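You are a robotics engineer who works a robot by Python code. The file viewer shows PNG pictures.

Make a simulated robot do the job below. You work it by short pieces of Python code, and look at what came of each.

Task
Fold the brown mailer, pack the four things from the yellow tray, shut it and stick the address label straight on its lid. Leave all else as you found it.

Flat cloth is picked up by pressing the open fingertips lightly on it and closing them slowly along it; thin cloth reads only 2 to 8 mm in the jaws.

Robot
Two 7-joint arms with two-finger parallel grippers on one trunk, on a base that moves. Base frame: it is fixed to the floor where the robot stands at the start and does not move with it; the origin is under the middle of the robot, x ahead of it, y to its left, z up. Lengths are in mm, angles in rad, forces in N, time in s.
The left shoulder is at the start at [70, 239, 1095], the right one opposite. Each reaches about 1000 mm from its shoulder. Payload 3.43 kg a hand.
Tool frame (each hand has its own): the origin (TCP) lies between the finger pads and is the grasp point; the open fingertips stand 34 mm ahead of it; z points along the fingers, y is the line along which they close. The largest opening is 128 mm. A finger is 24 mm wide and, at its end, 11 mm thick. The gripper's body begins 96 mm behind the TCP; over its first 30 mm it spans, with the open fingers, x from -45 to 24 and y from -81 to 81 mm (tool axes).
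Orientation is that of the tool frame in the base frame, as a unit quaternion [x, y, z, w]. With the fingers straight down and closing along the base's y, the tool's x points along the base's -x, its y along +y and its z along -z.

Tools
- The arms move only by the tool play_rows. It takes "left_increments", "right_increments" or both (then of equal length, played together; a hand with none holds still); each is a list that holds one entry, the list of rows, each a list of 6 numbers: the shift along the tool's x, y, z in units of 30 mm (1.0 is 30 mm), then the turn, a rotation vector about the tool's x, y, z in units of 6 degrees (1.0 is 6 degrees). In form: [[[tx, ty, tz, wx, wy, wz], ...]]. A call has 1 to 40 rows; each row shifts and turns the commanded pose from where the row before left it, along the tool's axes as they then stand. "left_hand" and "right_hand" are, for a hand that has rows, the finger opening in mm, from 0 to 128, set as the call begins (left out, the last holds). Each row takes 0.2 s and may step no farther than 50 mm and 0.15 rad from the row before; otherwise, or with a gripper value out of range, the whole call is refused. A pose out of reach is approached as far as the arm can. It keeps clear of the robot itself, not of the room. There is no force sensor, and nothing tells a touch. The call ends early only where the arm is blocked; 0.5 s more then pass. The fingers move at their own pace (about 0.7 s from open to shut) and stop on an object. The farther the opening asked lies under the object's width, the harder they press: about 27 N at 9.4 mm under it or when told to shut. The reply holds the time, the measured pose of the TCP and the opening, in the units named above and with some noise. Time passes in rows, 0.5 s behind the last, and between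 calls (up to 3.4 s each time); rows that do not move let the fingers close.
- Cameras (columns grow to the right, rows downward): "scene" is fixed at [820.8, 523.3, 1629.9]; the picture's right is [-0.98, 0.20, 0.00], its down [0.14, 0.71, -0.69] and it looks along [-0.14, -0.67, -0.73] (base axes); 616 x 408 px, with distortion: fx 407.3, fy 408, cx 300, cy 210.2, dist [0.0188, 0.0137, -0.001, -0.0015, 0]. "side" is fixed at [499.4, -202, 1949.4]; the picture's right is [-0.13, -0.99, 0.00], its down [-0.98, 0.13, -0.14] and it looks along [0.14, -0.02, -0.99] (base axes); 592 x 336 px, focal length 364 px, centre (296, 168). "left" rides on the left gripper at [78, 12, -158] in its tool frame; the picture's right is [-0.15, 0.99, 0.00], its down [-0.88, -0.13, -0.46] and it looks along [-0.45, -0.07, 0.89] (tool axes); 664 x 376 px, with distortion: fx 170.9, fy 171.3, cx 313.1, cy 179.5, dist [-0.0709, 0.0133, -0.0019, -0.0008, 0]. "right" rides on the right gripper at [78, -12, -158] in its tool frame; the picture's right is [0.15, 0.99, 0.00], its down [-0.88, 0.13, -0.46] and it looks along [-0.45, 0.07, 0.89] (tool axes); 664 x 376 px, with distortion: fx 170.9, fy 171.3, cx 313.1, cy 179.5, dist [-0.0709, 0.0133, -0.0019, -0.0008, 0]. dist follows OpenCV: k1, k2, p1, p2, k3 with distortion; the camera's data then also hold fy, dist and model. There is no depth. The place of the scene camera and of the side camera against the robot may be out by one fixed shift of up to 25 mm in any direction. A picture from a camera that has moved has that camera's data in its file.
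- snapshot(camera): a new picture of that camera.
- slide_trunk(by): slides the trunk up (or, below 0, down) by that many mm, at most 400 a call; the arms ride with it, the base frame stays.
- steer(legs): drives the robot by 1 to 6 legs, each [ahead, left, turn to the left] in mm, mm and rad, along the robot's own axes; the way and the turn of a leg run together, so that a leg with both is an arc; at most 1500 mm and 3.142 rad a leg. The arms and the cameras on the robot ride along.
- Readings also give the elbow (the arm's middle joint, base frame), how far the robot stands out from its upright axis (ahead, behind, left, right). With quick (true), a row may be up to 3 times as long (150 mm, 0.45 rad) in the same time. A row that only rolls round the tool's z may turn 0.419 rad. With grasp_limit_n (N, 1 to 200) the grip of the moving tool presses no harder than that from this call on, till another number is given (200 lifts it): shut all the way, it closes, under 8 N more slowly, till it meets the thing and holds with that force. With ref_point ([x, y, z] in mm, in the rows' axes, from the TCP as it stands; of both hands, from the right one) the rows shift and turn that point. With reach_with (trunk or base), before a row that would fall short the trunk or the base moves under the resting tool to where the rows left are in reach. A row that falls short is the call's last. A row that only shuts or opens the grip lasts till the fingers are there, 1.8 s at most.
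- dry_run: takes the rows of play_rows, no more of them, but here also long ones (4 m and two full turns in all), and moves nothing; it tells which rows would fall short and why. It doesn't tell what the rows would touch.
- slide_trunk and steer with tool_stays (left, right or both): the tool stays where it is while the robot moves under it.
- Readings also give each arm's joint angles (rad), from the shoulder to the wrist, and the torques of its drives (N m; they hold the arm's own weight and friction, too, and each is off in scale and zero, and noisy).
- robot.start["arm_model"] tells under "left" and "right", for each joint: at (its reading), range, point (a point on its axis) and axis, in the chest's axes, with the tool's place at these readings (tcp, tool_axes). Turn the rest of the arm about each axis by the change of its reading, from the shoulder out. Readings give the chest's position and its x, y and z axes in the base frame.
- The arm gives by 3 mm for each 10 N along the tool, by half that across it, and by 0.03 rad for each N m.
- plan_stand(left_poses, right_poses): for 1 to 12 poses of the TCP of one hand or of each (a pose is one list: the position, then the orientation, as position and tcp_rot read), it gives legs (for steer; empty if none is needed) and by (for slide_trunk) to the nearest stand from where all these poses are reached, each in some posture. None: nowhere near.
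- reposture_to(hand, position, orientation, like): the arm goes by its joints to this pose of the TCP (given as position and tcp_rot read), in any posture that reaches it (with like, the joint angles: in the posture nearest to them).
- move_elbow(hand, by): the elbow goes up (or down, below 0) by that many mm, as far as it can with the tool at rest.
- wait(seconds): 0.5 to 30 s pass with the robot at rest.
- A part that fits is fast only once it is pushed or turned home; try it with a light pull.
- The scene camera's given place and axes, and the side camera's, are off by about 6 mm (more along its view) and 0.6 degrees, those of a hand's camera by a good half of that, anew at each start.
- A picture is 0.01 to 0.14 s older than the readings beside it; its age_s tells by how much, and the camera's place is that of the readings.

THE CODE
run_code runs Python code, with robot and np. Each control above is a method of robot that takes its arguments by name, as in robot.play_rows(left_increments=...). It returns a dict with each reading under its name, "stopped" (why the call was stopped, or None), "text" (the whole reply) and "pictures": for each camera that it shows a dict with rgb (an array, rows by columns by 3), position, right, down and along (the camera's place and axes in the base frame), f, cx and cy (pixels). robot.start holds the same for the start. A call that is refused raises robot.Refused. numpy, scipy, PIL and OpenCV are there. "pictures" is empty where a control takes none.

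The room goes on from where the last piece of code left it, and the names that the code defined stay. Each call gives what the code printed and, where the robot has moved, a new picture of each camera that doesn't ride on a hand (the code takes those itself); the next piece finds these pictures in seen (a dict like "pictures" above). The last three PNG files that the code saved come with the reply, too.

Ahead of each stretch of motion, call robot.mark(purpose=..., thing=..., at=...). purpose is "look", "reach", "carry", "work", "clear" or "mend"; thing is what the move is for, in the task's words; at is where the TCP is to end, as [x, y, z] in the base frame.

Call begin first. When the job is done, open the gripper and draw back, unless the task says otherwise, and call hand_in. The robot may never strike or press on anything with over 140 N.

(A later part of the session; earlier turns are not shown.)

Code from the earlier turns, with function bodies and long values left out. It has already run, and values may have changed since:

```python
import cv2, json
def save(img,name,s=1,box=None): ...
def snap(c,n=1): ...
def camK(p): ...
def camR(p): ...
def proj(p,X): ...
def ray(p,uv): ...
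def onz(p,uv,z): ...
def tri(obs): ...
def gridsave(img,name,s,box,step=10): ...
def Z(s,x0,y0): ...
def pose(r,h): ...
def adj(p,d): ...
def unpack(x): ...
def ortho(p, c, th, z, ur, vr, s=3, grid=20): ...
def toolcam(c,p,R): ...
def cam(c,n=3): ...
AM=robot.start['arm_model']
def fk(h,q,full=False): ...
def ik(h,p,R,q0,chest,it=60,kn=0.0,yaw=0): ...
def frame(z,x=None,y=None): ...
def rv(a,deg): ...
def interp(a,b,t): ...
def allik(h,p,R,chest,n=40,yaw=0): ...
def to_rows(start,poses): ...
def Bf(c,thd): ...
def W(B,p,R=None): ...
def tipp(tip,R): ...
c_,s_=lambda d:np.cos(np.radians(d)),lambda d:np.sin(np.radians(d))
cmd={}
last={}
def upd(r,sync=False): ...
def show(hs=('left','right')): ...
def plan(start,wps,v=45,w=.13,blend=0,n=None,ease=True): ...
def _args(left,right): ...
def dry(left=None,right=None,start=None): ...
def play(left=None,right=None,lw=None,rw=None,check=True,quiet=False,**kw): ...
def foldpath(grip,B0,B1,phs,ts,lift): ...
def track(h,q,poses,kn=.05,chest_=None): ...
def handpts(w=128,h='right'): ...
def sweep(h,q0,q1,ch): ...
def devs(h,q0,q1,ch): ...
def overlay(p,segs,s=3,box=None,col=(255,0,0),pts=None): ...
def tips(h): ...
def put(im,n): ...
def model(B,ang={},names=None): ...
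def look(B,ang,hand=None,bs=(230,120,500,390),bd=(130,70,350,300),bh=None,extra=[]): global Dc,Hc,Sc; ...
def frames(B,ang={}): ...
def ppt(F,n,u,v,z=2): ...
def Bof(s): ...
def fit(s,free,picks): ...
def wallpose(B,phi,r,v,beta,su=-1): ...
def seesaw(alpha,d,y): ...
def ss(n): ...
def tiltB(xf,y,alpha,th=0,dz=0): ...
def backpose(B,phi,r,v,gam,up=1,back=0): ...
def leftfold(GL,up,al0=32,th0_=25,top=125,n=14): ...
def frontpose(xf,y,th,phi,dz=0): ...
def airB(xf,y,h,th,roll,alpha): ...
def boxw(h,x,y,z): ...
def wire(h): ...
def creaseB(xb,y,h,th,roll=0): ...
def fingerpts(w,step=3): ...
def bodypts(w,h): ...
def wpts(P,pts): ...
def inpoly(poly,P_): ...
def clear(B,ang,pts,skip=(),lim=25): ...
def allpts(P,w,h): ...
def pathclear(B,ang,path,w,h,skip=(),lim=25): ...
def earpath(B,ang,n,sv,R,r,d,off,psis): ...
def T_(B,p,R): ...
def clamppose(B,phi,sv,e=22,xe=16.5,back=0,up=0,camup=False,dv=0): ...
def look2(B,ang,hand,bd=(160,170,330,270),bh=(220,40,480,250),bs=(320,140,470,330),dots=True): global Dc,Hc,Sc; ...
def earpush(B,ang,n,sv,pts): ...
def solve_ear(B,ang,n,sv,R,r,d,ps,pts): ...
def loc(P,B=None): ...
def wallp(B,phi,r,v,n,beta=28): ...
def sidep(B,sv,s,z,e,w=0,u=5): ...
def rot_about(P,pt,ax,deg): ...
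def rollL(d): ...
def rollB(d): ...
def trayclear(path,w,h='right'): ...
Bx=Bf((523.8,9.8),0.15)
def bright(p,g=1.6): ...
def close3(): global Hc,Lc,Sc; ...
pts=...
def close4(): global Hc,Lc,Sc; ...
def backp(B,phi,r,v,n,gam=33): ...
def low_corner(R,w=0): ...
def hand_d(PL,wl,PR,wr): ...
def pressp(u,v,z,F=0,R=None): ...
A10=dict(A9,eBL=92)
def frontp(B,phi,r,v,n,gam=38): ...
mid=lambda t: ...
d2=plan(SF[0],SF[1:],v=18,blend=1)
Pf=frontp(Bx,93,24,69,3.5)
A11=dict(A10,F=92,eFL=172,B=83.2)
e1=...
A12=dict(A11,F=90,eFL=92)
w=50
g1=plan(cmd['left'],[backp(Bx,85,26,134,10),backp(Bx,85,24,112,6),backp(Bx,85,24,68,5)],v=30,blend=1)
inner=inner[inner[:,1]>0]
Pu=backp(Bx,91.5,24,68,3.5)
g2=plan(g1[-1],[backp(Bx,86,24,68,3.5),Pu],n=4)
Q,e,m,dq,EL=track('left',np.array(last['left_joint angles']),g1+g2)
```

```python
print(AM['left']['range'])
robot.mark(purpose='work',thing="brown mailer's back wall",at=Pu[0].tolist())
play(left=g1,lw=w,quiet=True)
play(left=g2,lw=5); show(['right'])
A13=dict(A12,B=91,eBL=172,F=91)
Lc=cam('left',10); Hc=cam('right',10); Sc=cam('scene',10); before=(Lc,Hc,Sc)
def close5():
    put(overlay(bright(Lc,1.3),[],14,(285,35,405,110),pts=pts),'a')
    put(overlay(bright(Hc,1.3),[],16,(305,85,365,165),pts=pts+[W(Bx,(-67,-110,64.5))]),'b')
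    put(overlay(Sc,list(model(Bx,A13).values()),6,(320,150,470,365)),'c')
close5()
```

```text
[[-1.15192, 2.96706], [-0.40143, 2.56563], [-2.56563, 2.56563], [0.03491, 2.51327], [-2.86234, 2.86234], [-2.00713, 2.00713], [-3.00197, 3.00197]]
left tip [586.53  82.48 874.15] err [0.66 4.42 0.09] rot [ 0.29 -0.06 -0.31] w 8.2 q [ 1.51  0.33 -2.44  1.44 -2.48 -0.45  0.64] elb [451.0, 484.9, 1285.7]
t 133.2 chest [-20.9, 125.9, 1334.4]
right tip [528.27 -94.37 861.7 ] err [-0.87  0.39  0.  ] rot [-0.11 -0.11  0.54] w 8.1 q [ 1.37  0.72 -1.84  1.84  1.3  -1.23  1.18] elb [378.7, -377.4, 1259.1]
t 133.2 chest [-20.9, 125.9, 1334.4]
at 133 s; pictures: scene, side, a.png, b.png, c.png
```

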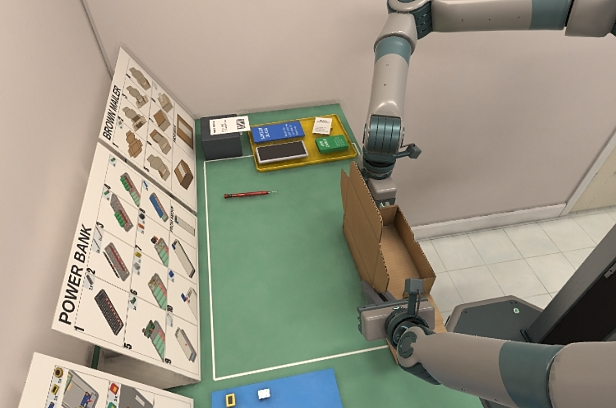

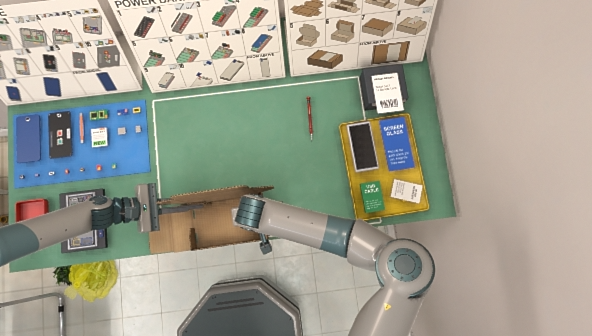

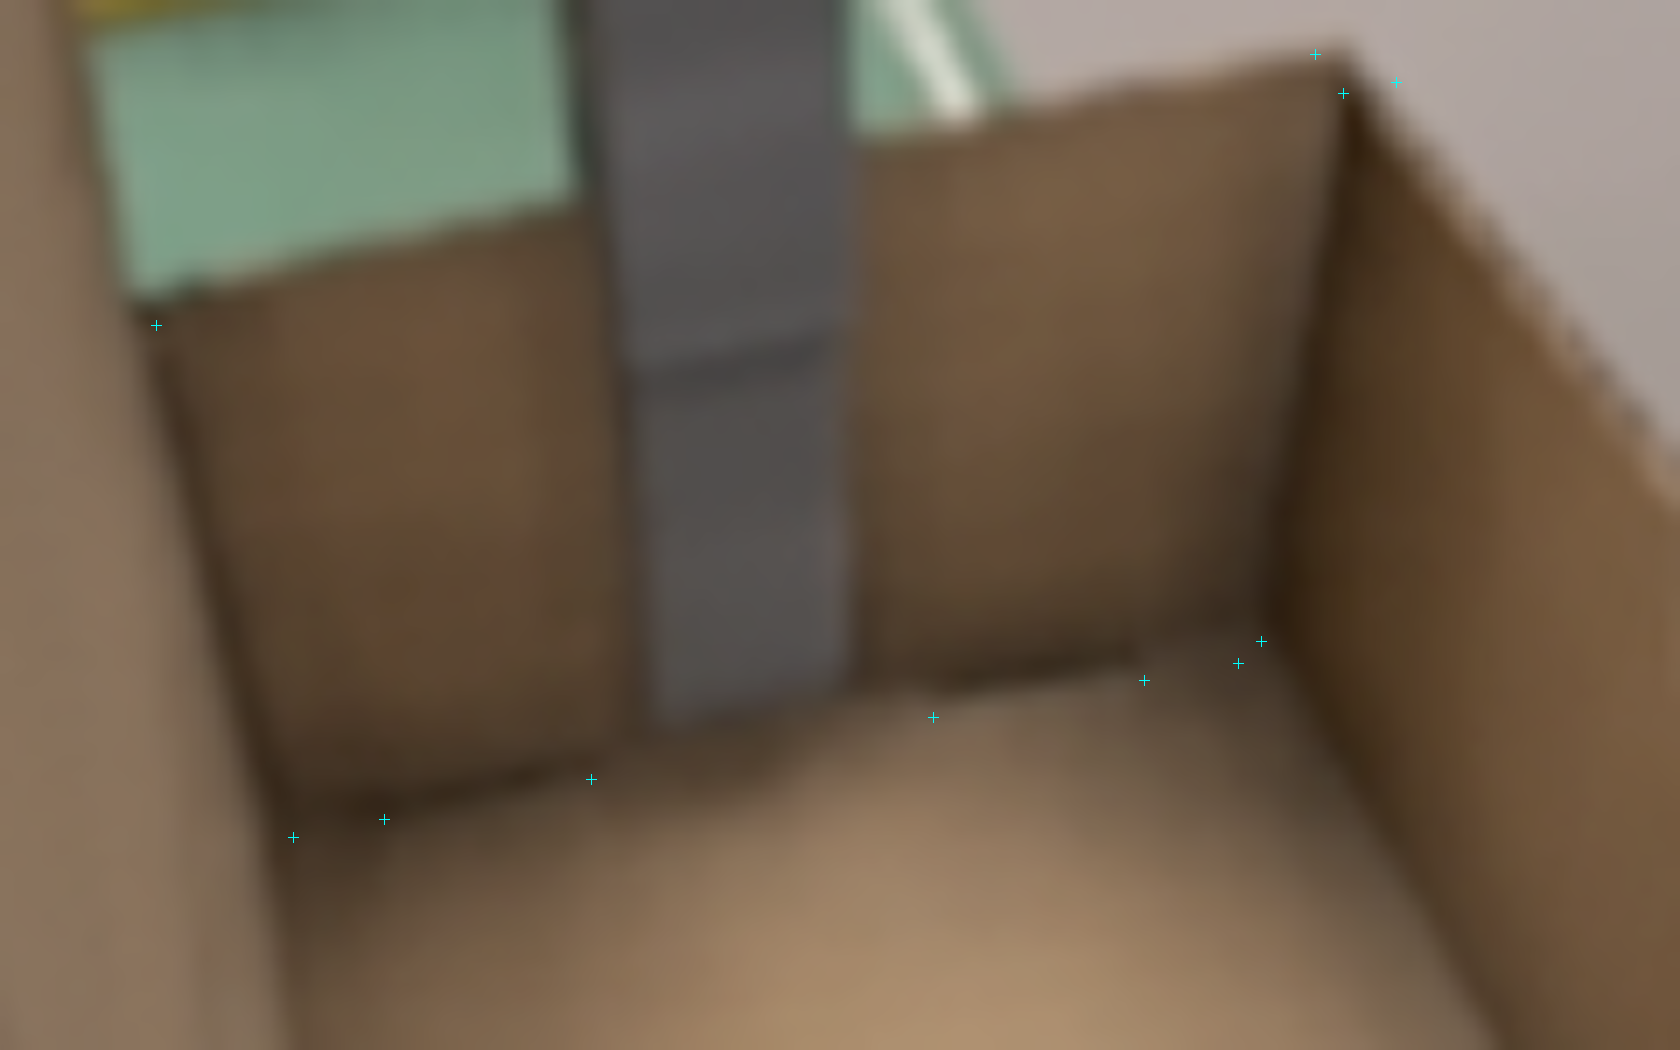

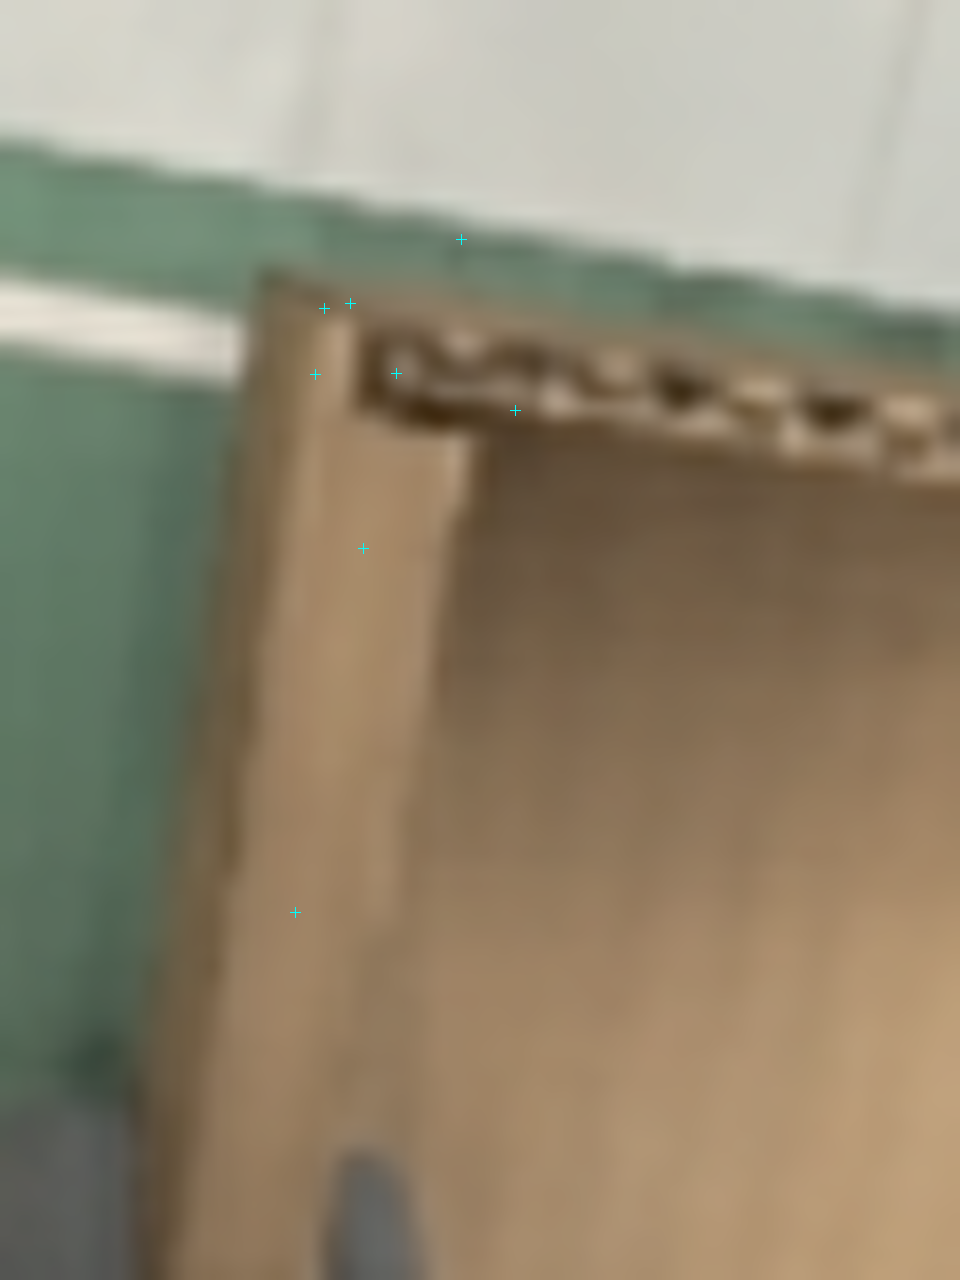

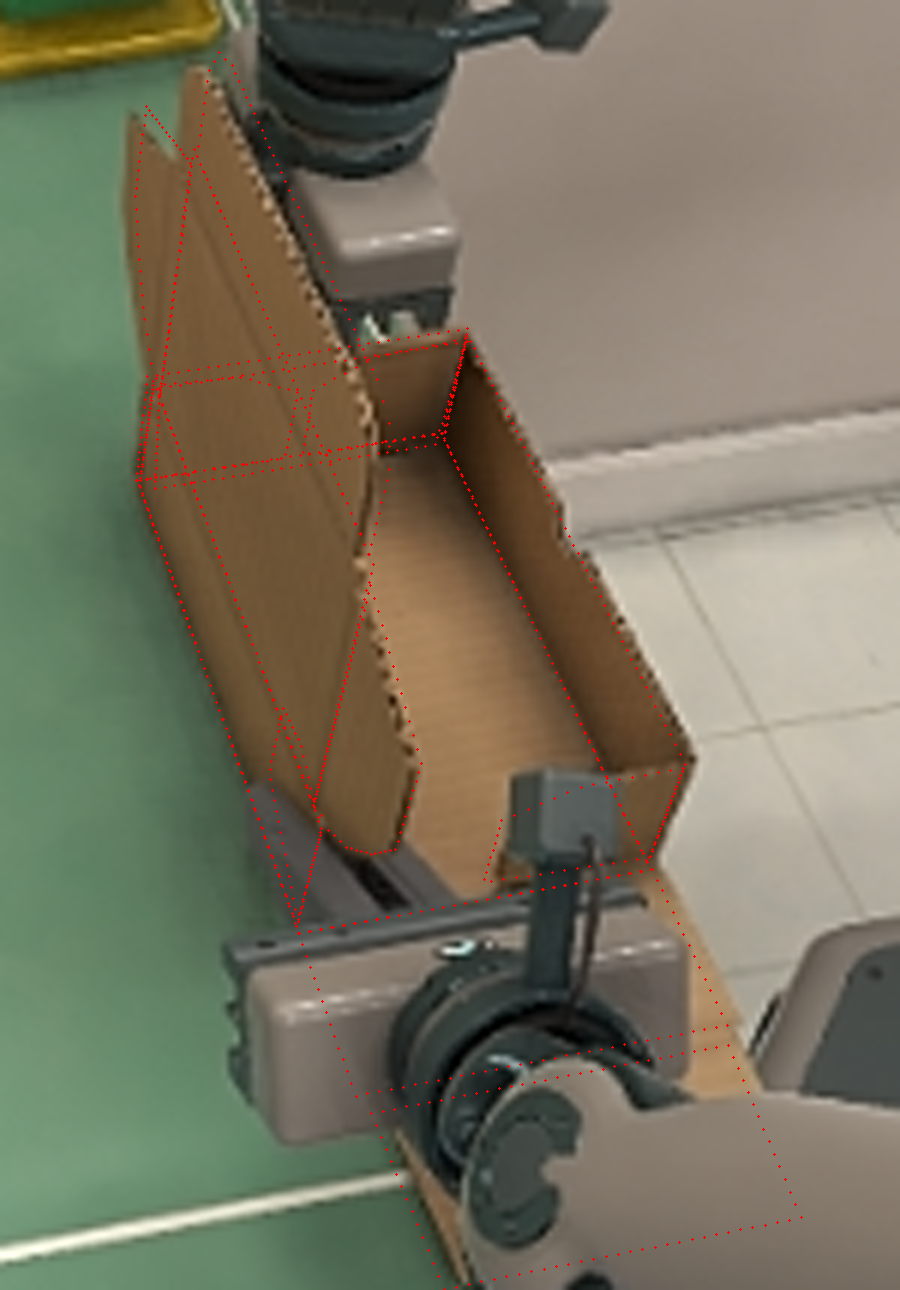

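```python
Pq9=sidep(Bx,-1,-4,-8,90,0)
robot.mark(purpose='work',thing="brown mailer's right wall tabs",at=sidep(Bx,-1,-4,8,90,0)[0].tolist())
r=play(right=plan(cmd['right'],[Pq9],n=6)); show(['left'])
Lc=cam('left',10); Hc=cam('right',10); Sc=cam('scene',10); close5()
```

```text
right tip [531.   -94.47 854.7 ] err [ 1.73  0.29 14.  ] rot [-0.11 -0.34  0.65] w 9.3 q [ 1.35  0.71 -1.84  1.82  1.28 -1.22  1.16] elb [376.6, -371.9, 1250.6]
t 134.8 chest [-24.4, 125.0, 1334.1]
left tip [584.53  81.16 873.87] err [-1.44  3.12 -0.21] rot [ 0.25 -0.17 -0.16] w 8.1 q [ 1.51  0.33 -2.44  1.44 -2.48 -0.45  0.64] elb [453.3, 482.5, 1283.2]
t 134.8 chest [-24.4, 125.0, 1334.1]
at 135 s; pictures: scene, side, a.png, b.png, c.png
```

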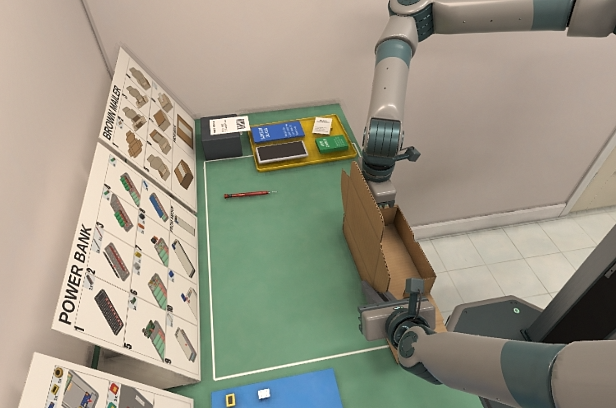

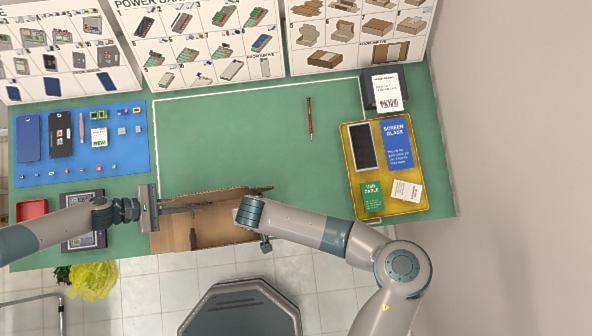

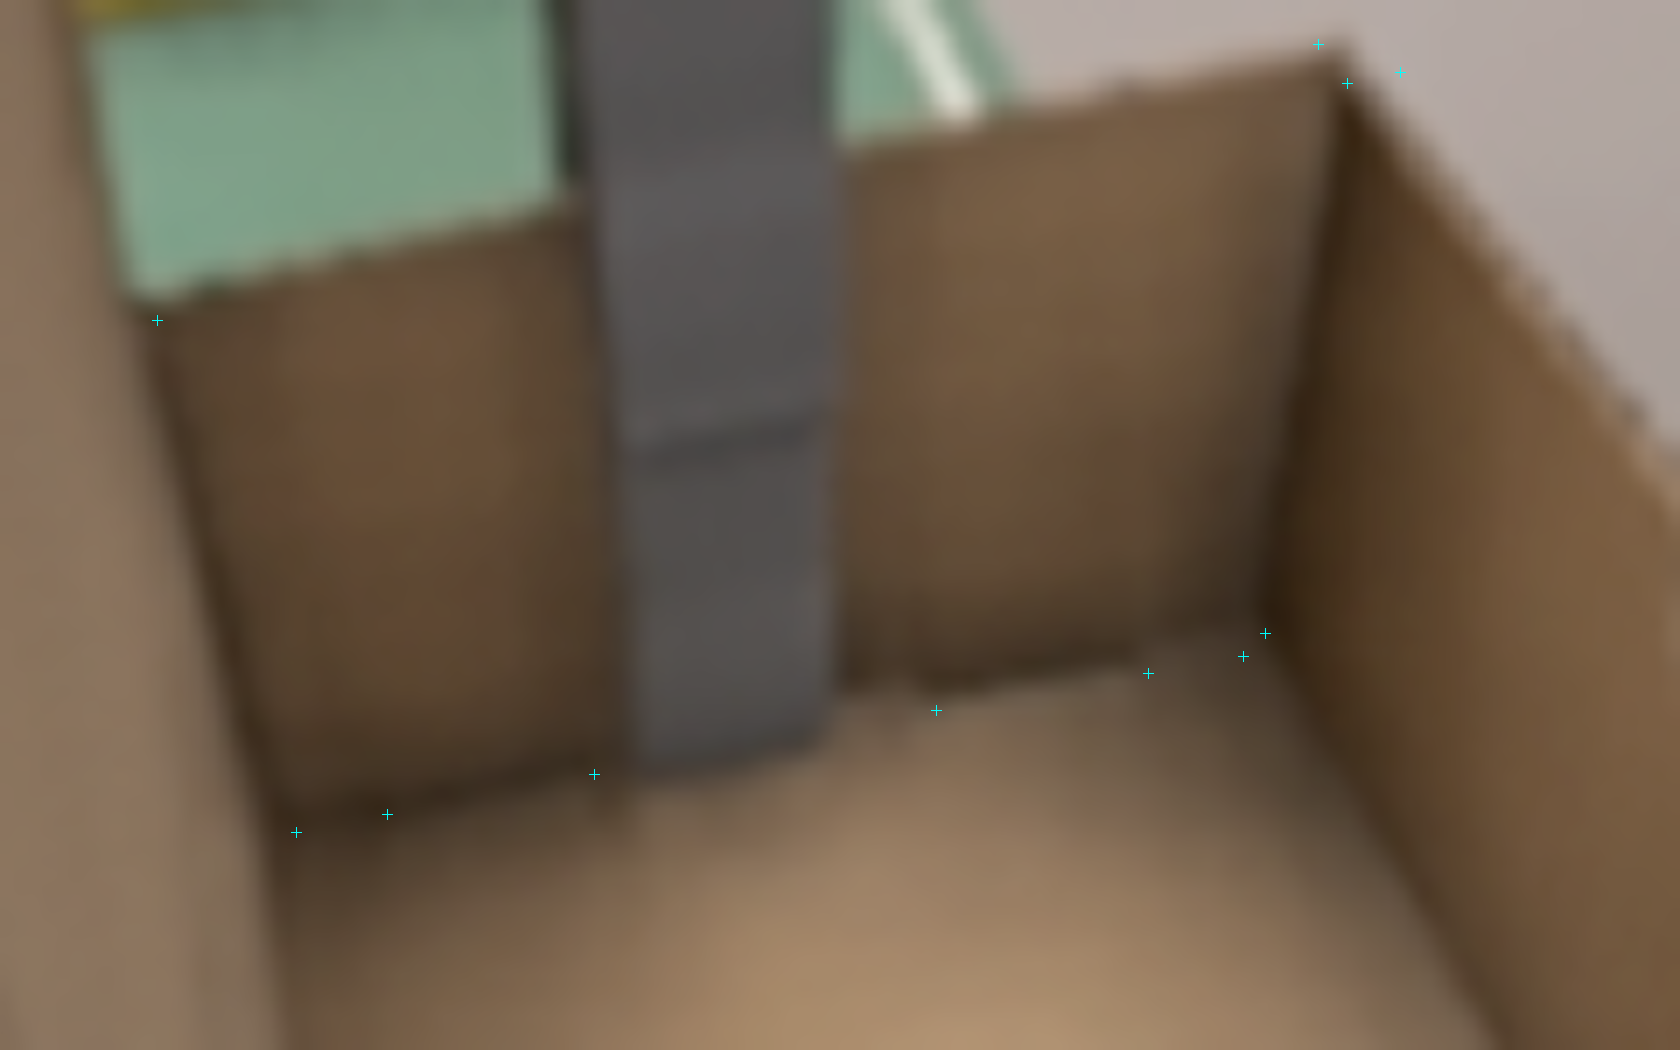

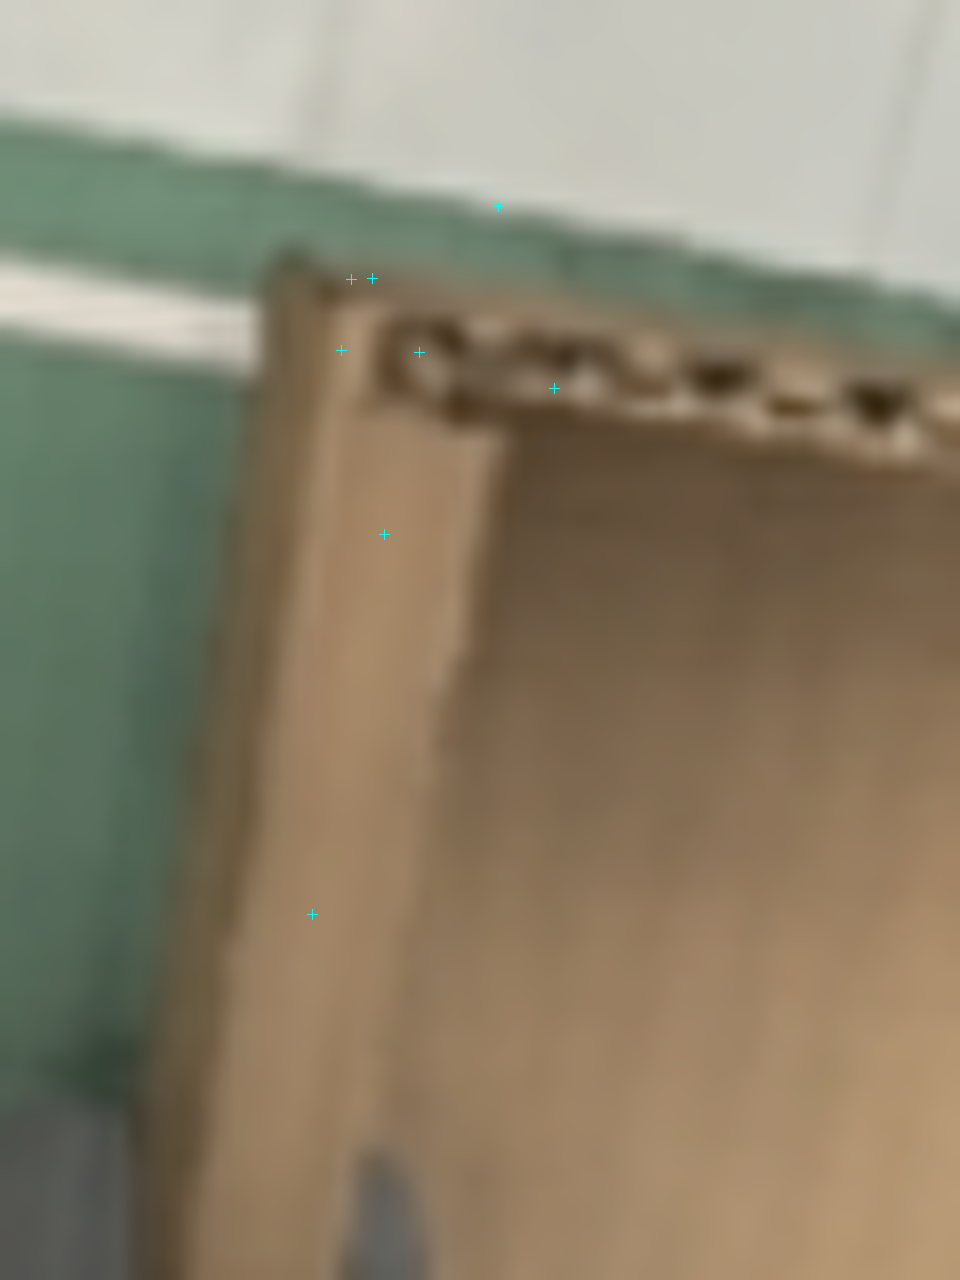

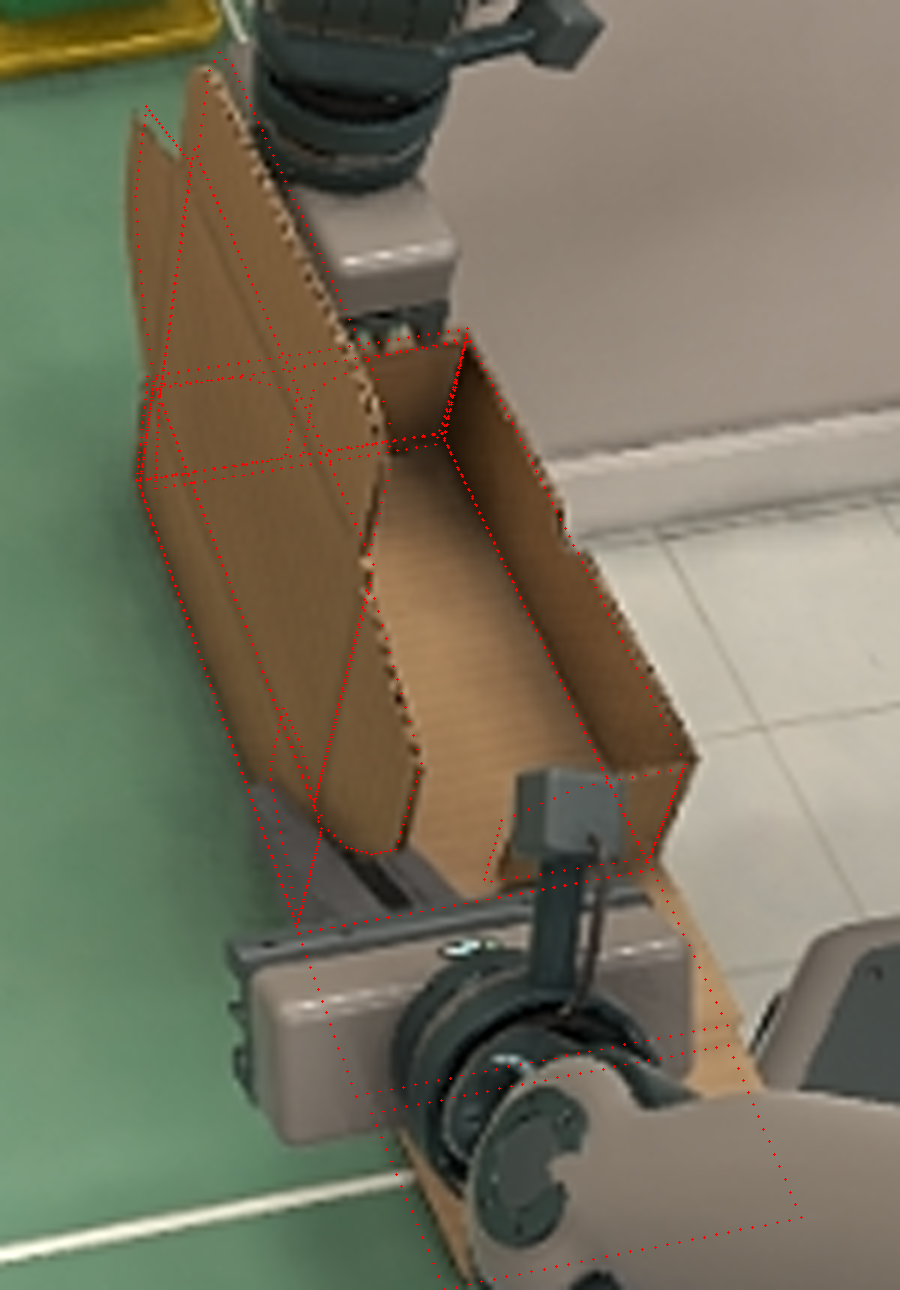

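```python
def wallview(p,B,sv=-1,vv=100,ur=(-75,75),zr=(-12,80),s=8):
    us=np.arange(ur[1],ur[0],-1/s)*(-sv); zs_=np.arange(zr[1],zr[0],-1/s); U,Zz=np.meshgrid(us,zs_)
    X=B[0]+np.c_[U.ravel(),np.full(U.size,sv*vv),Zz.ravel()]@B[1].T
    uv=proj(p,X).astype(np.float32).reshape(*U.shape,2)
    return cv2.remap(p['rgb'],uv[...,0],uv[...,1],cv2.INTER_CUBIC),us,zs_
L1=before[0]; L2=dict(before[0]); L2['rgb']=cam('left',16)['rgb']
g=lambda a:cv2.cvtColor(a,cv2.COLOR_RGB2GRAY).astype(np.float32)
for nm,(x0,y0,x1,y1) in dict(frontwall=(385,45,430,110),tray=(230,0,330,38),floor=(330,140,440,215)).items():
    wm=np.eye(2,3,dtype=np.float32); cv2.findTransformECC(g(L1['rgb'])[y0:y1,x0:x1],g(L2['rgb'])[y0:y1,x0:x1],wm,cv2.MOTION_TRANSLATION); print(nm,wm[:,2])
a,us,zs_=wallview(L1,Bx); b,_,_=wallview(L2,Bx)
def prof(im,u0,u1): k=(us>u0)&(us<u1); return im[:,k].astype(float).mean(1)
for u0,u1 in((25,48),(-20,-13),(-46,-26),(-58,-52)):
    pa,pb=prof(a,u0,u1),prof(b,u0,u1); print('u',u0,u1)
    for lo,hi in((60,78),(-3,14)):
        k=[i for i in range(0,len(zs_),8) if lo<=zs_[i]<=hi]
        print(' z ',' '.join('%4d'%zs_[i] for i in k)); print(' b ',' '.join('%4d'%pa[i,1] for i in k)); print(' a ',' '.join('%4d'%pb[i,1] for i in k))
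gm=lambda im:(255*(im/255.)**(1/1.5)).astype(np.uint8)
put(np.vstack([gm(a),gm(b)]),'a')
```

```text
frontwall [-0.4  -0.11]
tray [-0.52 -0.02]
floor [-0.19 -0.18]
u 25 48
 z    78   77   76   75   74   73   72   71   70   69   68   67   66   65   64   63   62   61   60
 b   133  134  134  134  135  134  130  119   99   77   60   53   52   53   54   55   55   56   56
 a   132  132  132  132  132  132  130  123  107   85   66   55   52   52   53   53   54   54   55
 z    14   13   12   11   10    9    8    7    6    5    4    3    2    1    0   -1   -2   -3
 b    39   38   37   37   36   34   33   30   27   26   28   32   36   40   42   44   46   47
 a    37   36   35   34   33   31   30   28   26   25   27   30   33   36   39   41   42   44
u -20 -13
 z    78   77   76   75   74   73   72   71   70   69   68   67   66   65   64   63   62   61   60
 b   162  157  151  145  141  137  131  116   94   73   61   57   57   58   58   59   59   59   59
 a   156  151  148  144  139  136  132  120   99   78   62   55   54   55   56   56   57   57   57
 z    14   13   12   11   10    9    8    7    6    5    4    3    2    1    0   -1   -2   -3
 b    37   36   35   34   34   36   40   45   51   56   59   63   66   69   71   73   75   77
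 a    35   34   33   33   34   37   42   48   53   57   60   62   64   67   68   70   72   75
u -46 -26
 z    78   77   76   75   74   73   72   71   70   69   68   67   66   65   64   63   62   61   60
 b   148  148  148  148  147  145  136  117   93   74   65   64   65   66   67   67   68   68   68
 a   147  147  147  147  146  144  137  120   98   78   67   64   65   66   67   67   67   68   67
 z    14   13   12   11   10    9    8    7    6    5    4    3    2    1    0   -1   -2   -3
 b    39   37   35   34   32   30   28   28   33   42   52   60   64   66   67   68   69   70
 a    38   36   35   33   32   30   29   31   37   46   56   63   65   67   67   68   69   69
u -58 -52
 z    78   77   76   75   74   73   72   71   70   69   68   67   66   65   64   63   62   61   60
 b   148  147  147  147  147  145  136  116   91   72   62   60   61   60   61   60   60   60   59
 a   147  147  147  147  147  145  136  118   95   75   64   60   60   60   60   60   60   59   58
 z    14   13   12   11   10    9    8    7    6    5    4    3    2    1    0   -1   -2   -3
 b    32   31   30   29   29   29   31   33   35   37   38   39   41   42   43   44   46   48
 a    31   30   29   28   28   29   31   34   37   39   40   42   43   44   44   45   47   49
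at 135 s; pictures: a.png
```

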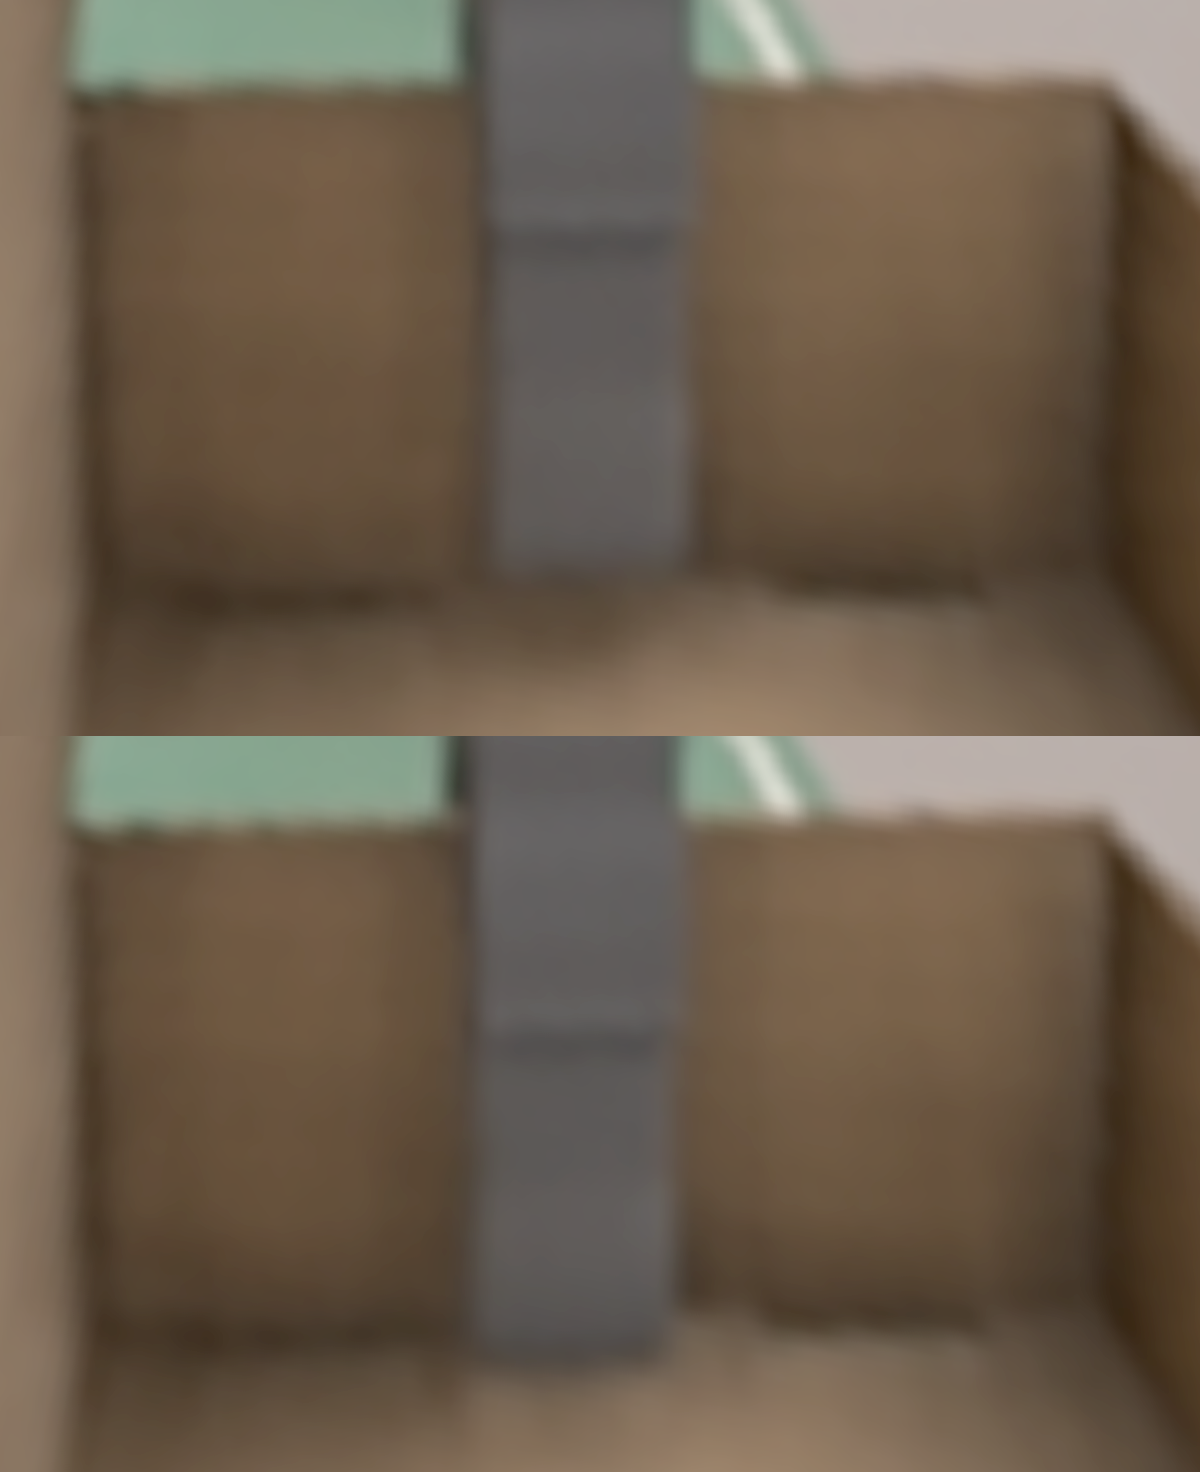

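```python
def edges(tag=''):
    global Lc
    Lc=cam('left',12); L2=dict(before[0]); L2['rgb']=Lc['rgb']
    wm=np.eye(2,3,dtype=np.float32); x0,y0,x1,y1=330,140,440,215; cv2.findTransformECC(g(L1['rgb'])[y0:y1,x0:x1],g(L2['rgb'])[y0:y1,x0:x1],wm,cv2.MOTION_TRANSLATION); print(tag,'floor shift',wm[:,2])
    b,_,_=wallview(L2,Bx)
    for u0,u1 in((25,48),(-46,-26),(-58,-52)):
        pa,pb=prof(a,u0,u1),prof(b,u0,u1); print('u',u0,u1)
        for lo,hi in((63,75),(-3,12)):
            k=[i for i in range(0,len(zs_),8) if lo<=zs_[i]<=hi]
            print(' z ',' '.join('%4d'%zs_[i] for i in k)); print(' b ',' '.join('%4d'%pa[i,1] for i in k)); print(' a ',' '.join('%4d'%pb[i,1] for i in k))
    put(np.vstack([gm(a),gm(b)]),'a')
Pq10=sidep(Bx,-1,-4,6,90,0)
robot.mark(purpose='mend',thing="brown mailer's right wall tabs",at=Pq10[0].tolist())
play(right=plan(cmd['right'],[Pq10],n=2))
play(right=[Pq10],rw=0,grasp_limit_n=6)
edges()
Hc=cam('right',10); put(overlay(bright(Hc,1.3),[],16,(305,85,365,165)),'b')
```

```text
right tip [529.3 -95.3 854.2] err [ 0.03 -0.61 -0.5 ] rot [ 0.   -0.34  0.31] w 8.5 q [ 1.35  0.72 -1.84  1.83  1.28 -1.22  1.18] elb [376.4, -371.1, 1248.9]
t 135.9 chest [-20.7, 123.8, 1333.8]
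right tip [527.9 -95.5 854.3] err [-1.37 -0.81 -0.4 ] rot [ 0.   -0.34  0.31] w 9.2 q [ 1.35  0.72 -1.84  1.84  1.27 -1.22  1.19] elb [373.7, -376.6, 1248.6]
t 136.5 chest [-20.7, 123.7, 1333.9]
 floor shift [-0.15  0.34]
u 25 48
 z    75   74   73   72   71   70   69   68   67   66   65   64   63
 b   134  135  134  130  119   99   77   60   53   52   53   54   55
 a   133  133  133  130  122  105   83   64   54   51   52   53   54
 z    12   11   10    9    8    7    6    5    4    3    2    1    0   -1   -2   -3
 b    37   37   36   34   33   30   27   26   28   32   36   40   42   44   46   47
 a    35   34   33   32   30   28   26   25   26   29   32   35   37   39   41   42
u -46 -26
 z    75   74   73   72   71   70   69   68   67   66   65   64   63
 b   148  147  145  136  117   93   74   65   64   65   66   67   67
 a   147  147  147  143  131  110   88   71   64   63   64   66   66
 z    12   11   10    9    8    7    6    5    4    3    2    1    0   -1   -2   -3
 b    35   34   32   30   28   28   33   42   52   60   64   66   67   68   69   70
 a    37   36   35   33   31   31   34   41   50   60   65   68   69   70   70   71
u -58 -52
 z    75   74   73   72   71   70   69   68   67   66   65   64   63
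 b   147  147  145  136  116   91   72   62   60   61   60   61   60
 a   147  147  146  142  129  109   87   70   63   61   61   62   62
 z    12   11   10    9    8    7    6    5    4    3    2    1    0   -1   -2   -3
 b    30   29   29   29   31   33   35   37   38   39   41   42   43   44   46   48
 a    31   30   28   28   29   32   35   37   39   40   41   42   43   44   45   46
at 137 s; pictures: scene, side, a.png, b.png
```

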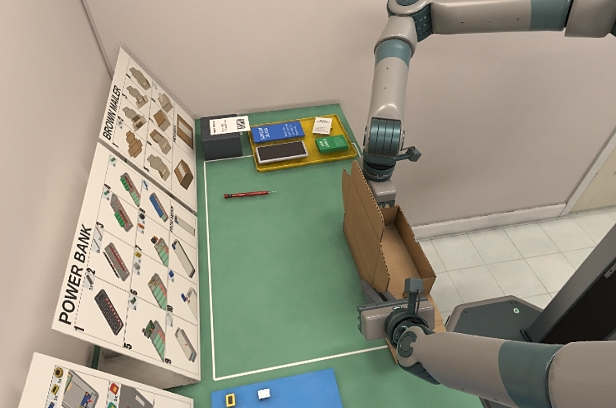

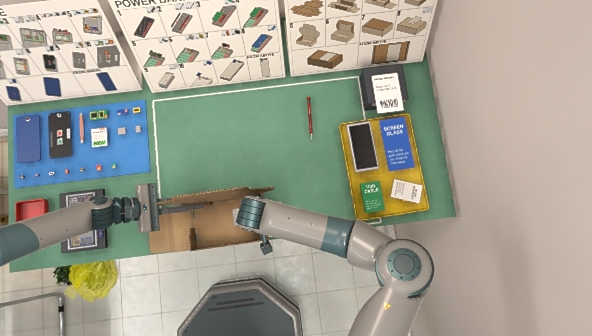

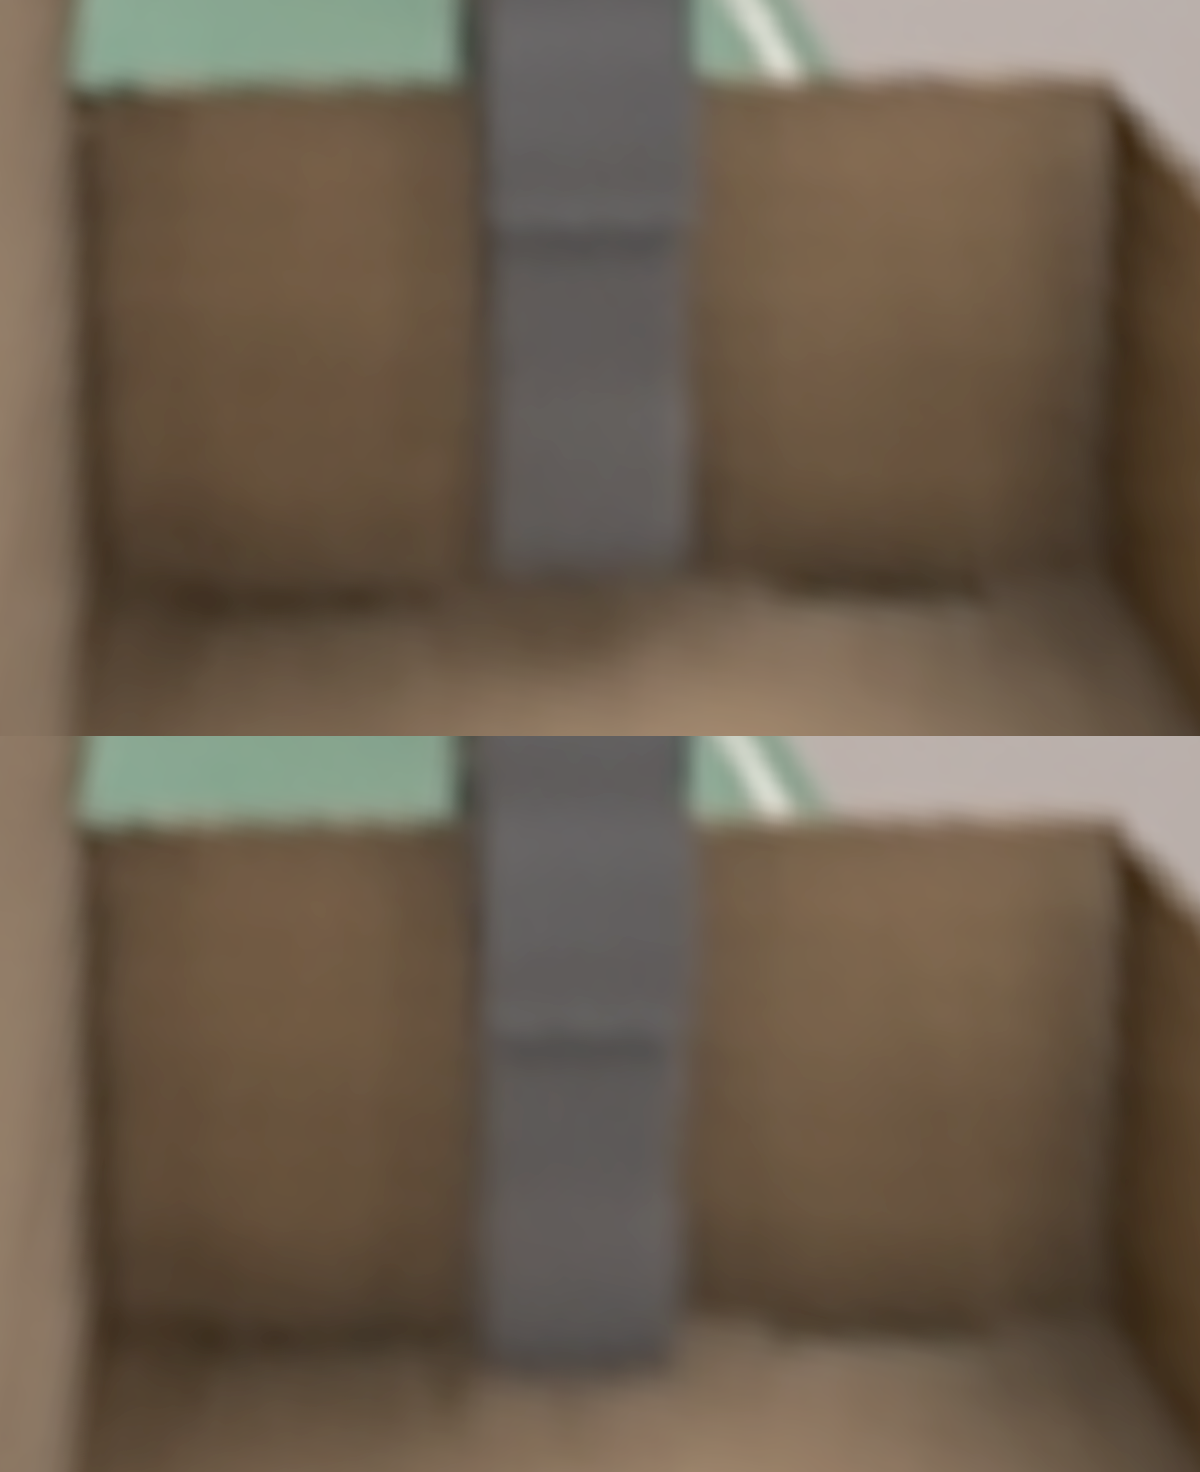

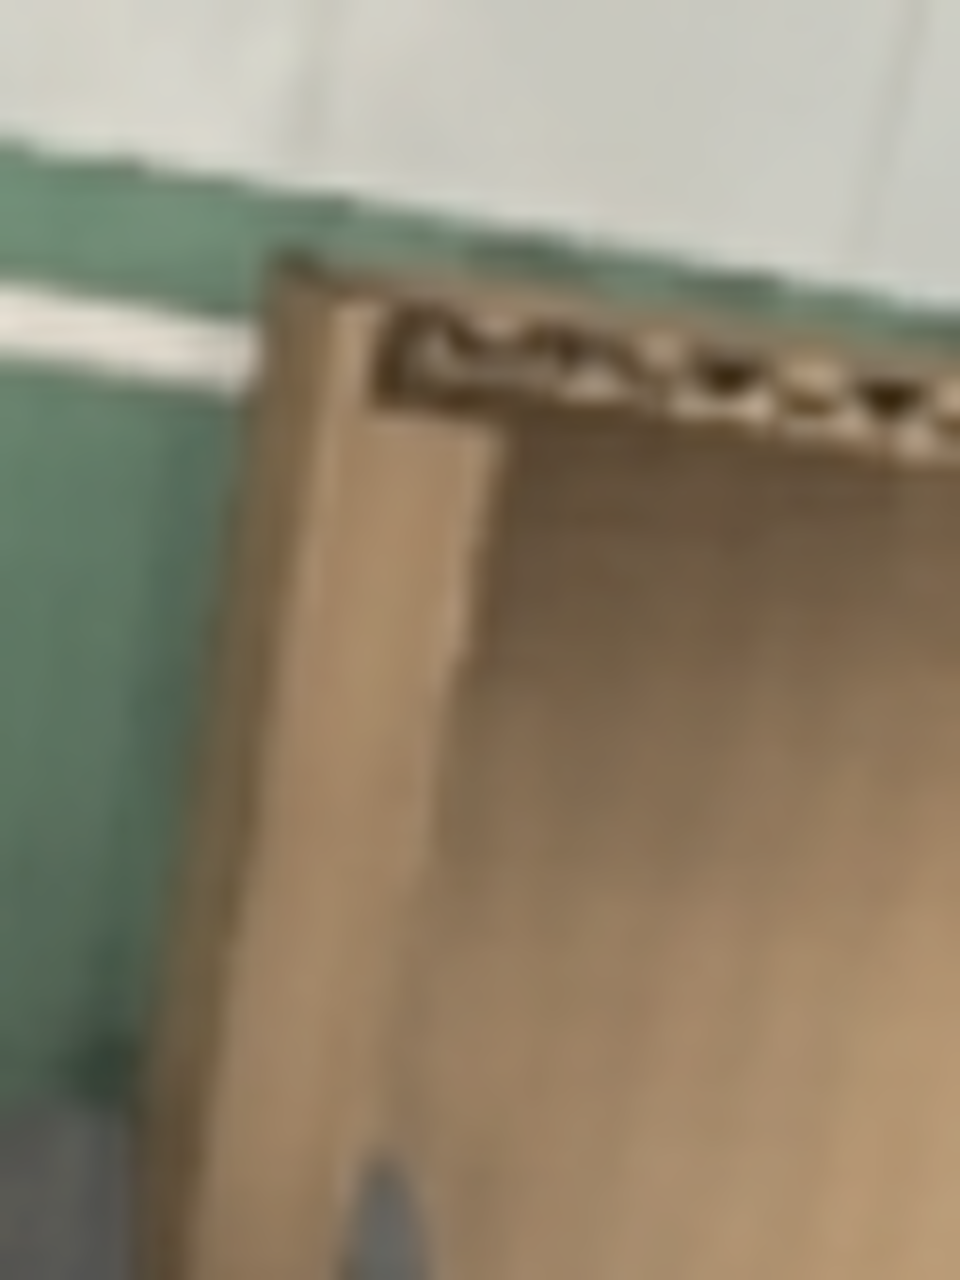

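```python
def tiltR(t1,t2,dz=0,ds=0):
    P=sidep(Bx,-1,1.25+ds,6+dz,90-t1,9.5); return (P[0],rv(Bx[1][:,0],t2)@P[1])
Pt=tiltR(1.8,2.7); print(Pt[1][:,2])
robot.mark(purpose='mend',thing="brown mailer's right wall tabs",at=Pt[0].tolist())
play(right=plan(cmd['right'],[Pt],n=3),rw=0,grasp_limit_n=200); show(['left'])
edges()
Hc=cam('right',10); put(overlay(bright(Hc,1.3),[],16,(305,85,365,165)),'b')
```

```text
[-0.    0.08 -1.  ]
right tip [527.86 -95.04 854.92] err [-1.28  0.06  0.07] rot [-2.55 -0.14  0.3 ] w 8.8 q [ 1.34  0.74 -1.83  1.83  1.29 -1.19  1.15] elb [371.0, -381.8, 1250.3]
t 137.6 chest [-22.3, 124.7, 1334.5]
left tip [586.84  78.28 877.49] err [1.06 0.32 3.29] rot [-0.   -0.07 -0.5 ] w 8.2 q [ 1.51  0.33 -2.44  1.44 -2.48 -0.46  0.64] elb [451.4, 484.0, 1286.4]
t 137.6 chest [-22.3, 124.7, 1334.5]
 floor shift [ 0.32 -0.17]
u 25 48
 z    75   74   73   72   71   70   69   68   67   66   65   64   63
 b   134  135  134  130  119   99   77   60   53   52   53   54   55
 a   129  130  130  131  131  131  129  124  110   90   71   58   54
 z    12   11   10    9    8    7    6    5    4    3    2    1    0   -1   -2   -3
 b    37   37   36   34   33   30   27   26   28   32   36   40   42   44   46   47
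 a    37   36   35   35   34   33   32   31   30   28   26   25   26   30   34   39
u -46 -26
 z    75   74   73   72   71   70   69   68   67   66   65   64   63
 b   148  147  145  136  117   93   74   65   64   65   66   67   67
 a   146  145  145  145  145  144  140  129  112   91   75   68   67
 z    12   11   10    9    8    7    6    5    4    3    2    1    0   -1   -2   -3
 b    35   34   32   30   28   28   33   42   52   60   64   66   67   68   69   70
 a    41   40   39   38   37   36   35   33   31   30   31   37   46   53   59   62
u -58 -52
 z    75   74   73   72   71   70   69   68   67   66   65   64   63
 b   147  147  145  136  116   91   72   62   60   61   60   61   60
 a   146  146  145  146  146  145  139  124   97   73   62   60   61
 z    12   11   10    9    8    7    6    5    4    3    2    1    0   -1   -2   -3
 b    30   29   29   29   31   33   35   37   38   39   41   42   43   44   46   48
 a    32   31   31   30   29   28   28   28   30   33   35   37   38   39   40   41
at 138 s; pictures: scene, side, a.png, b.png
```

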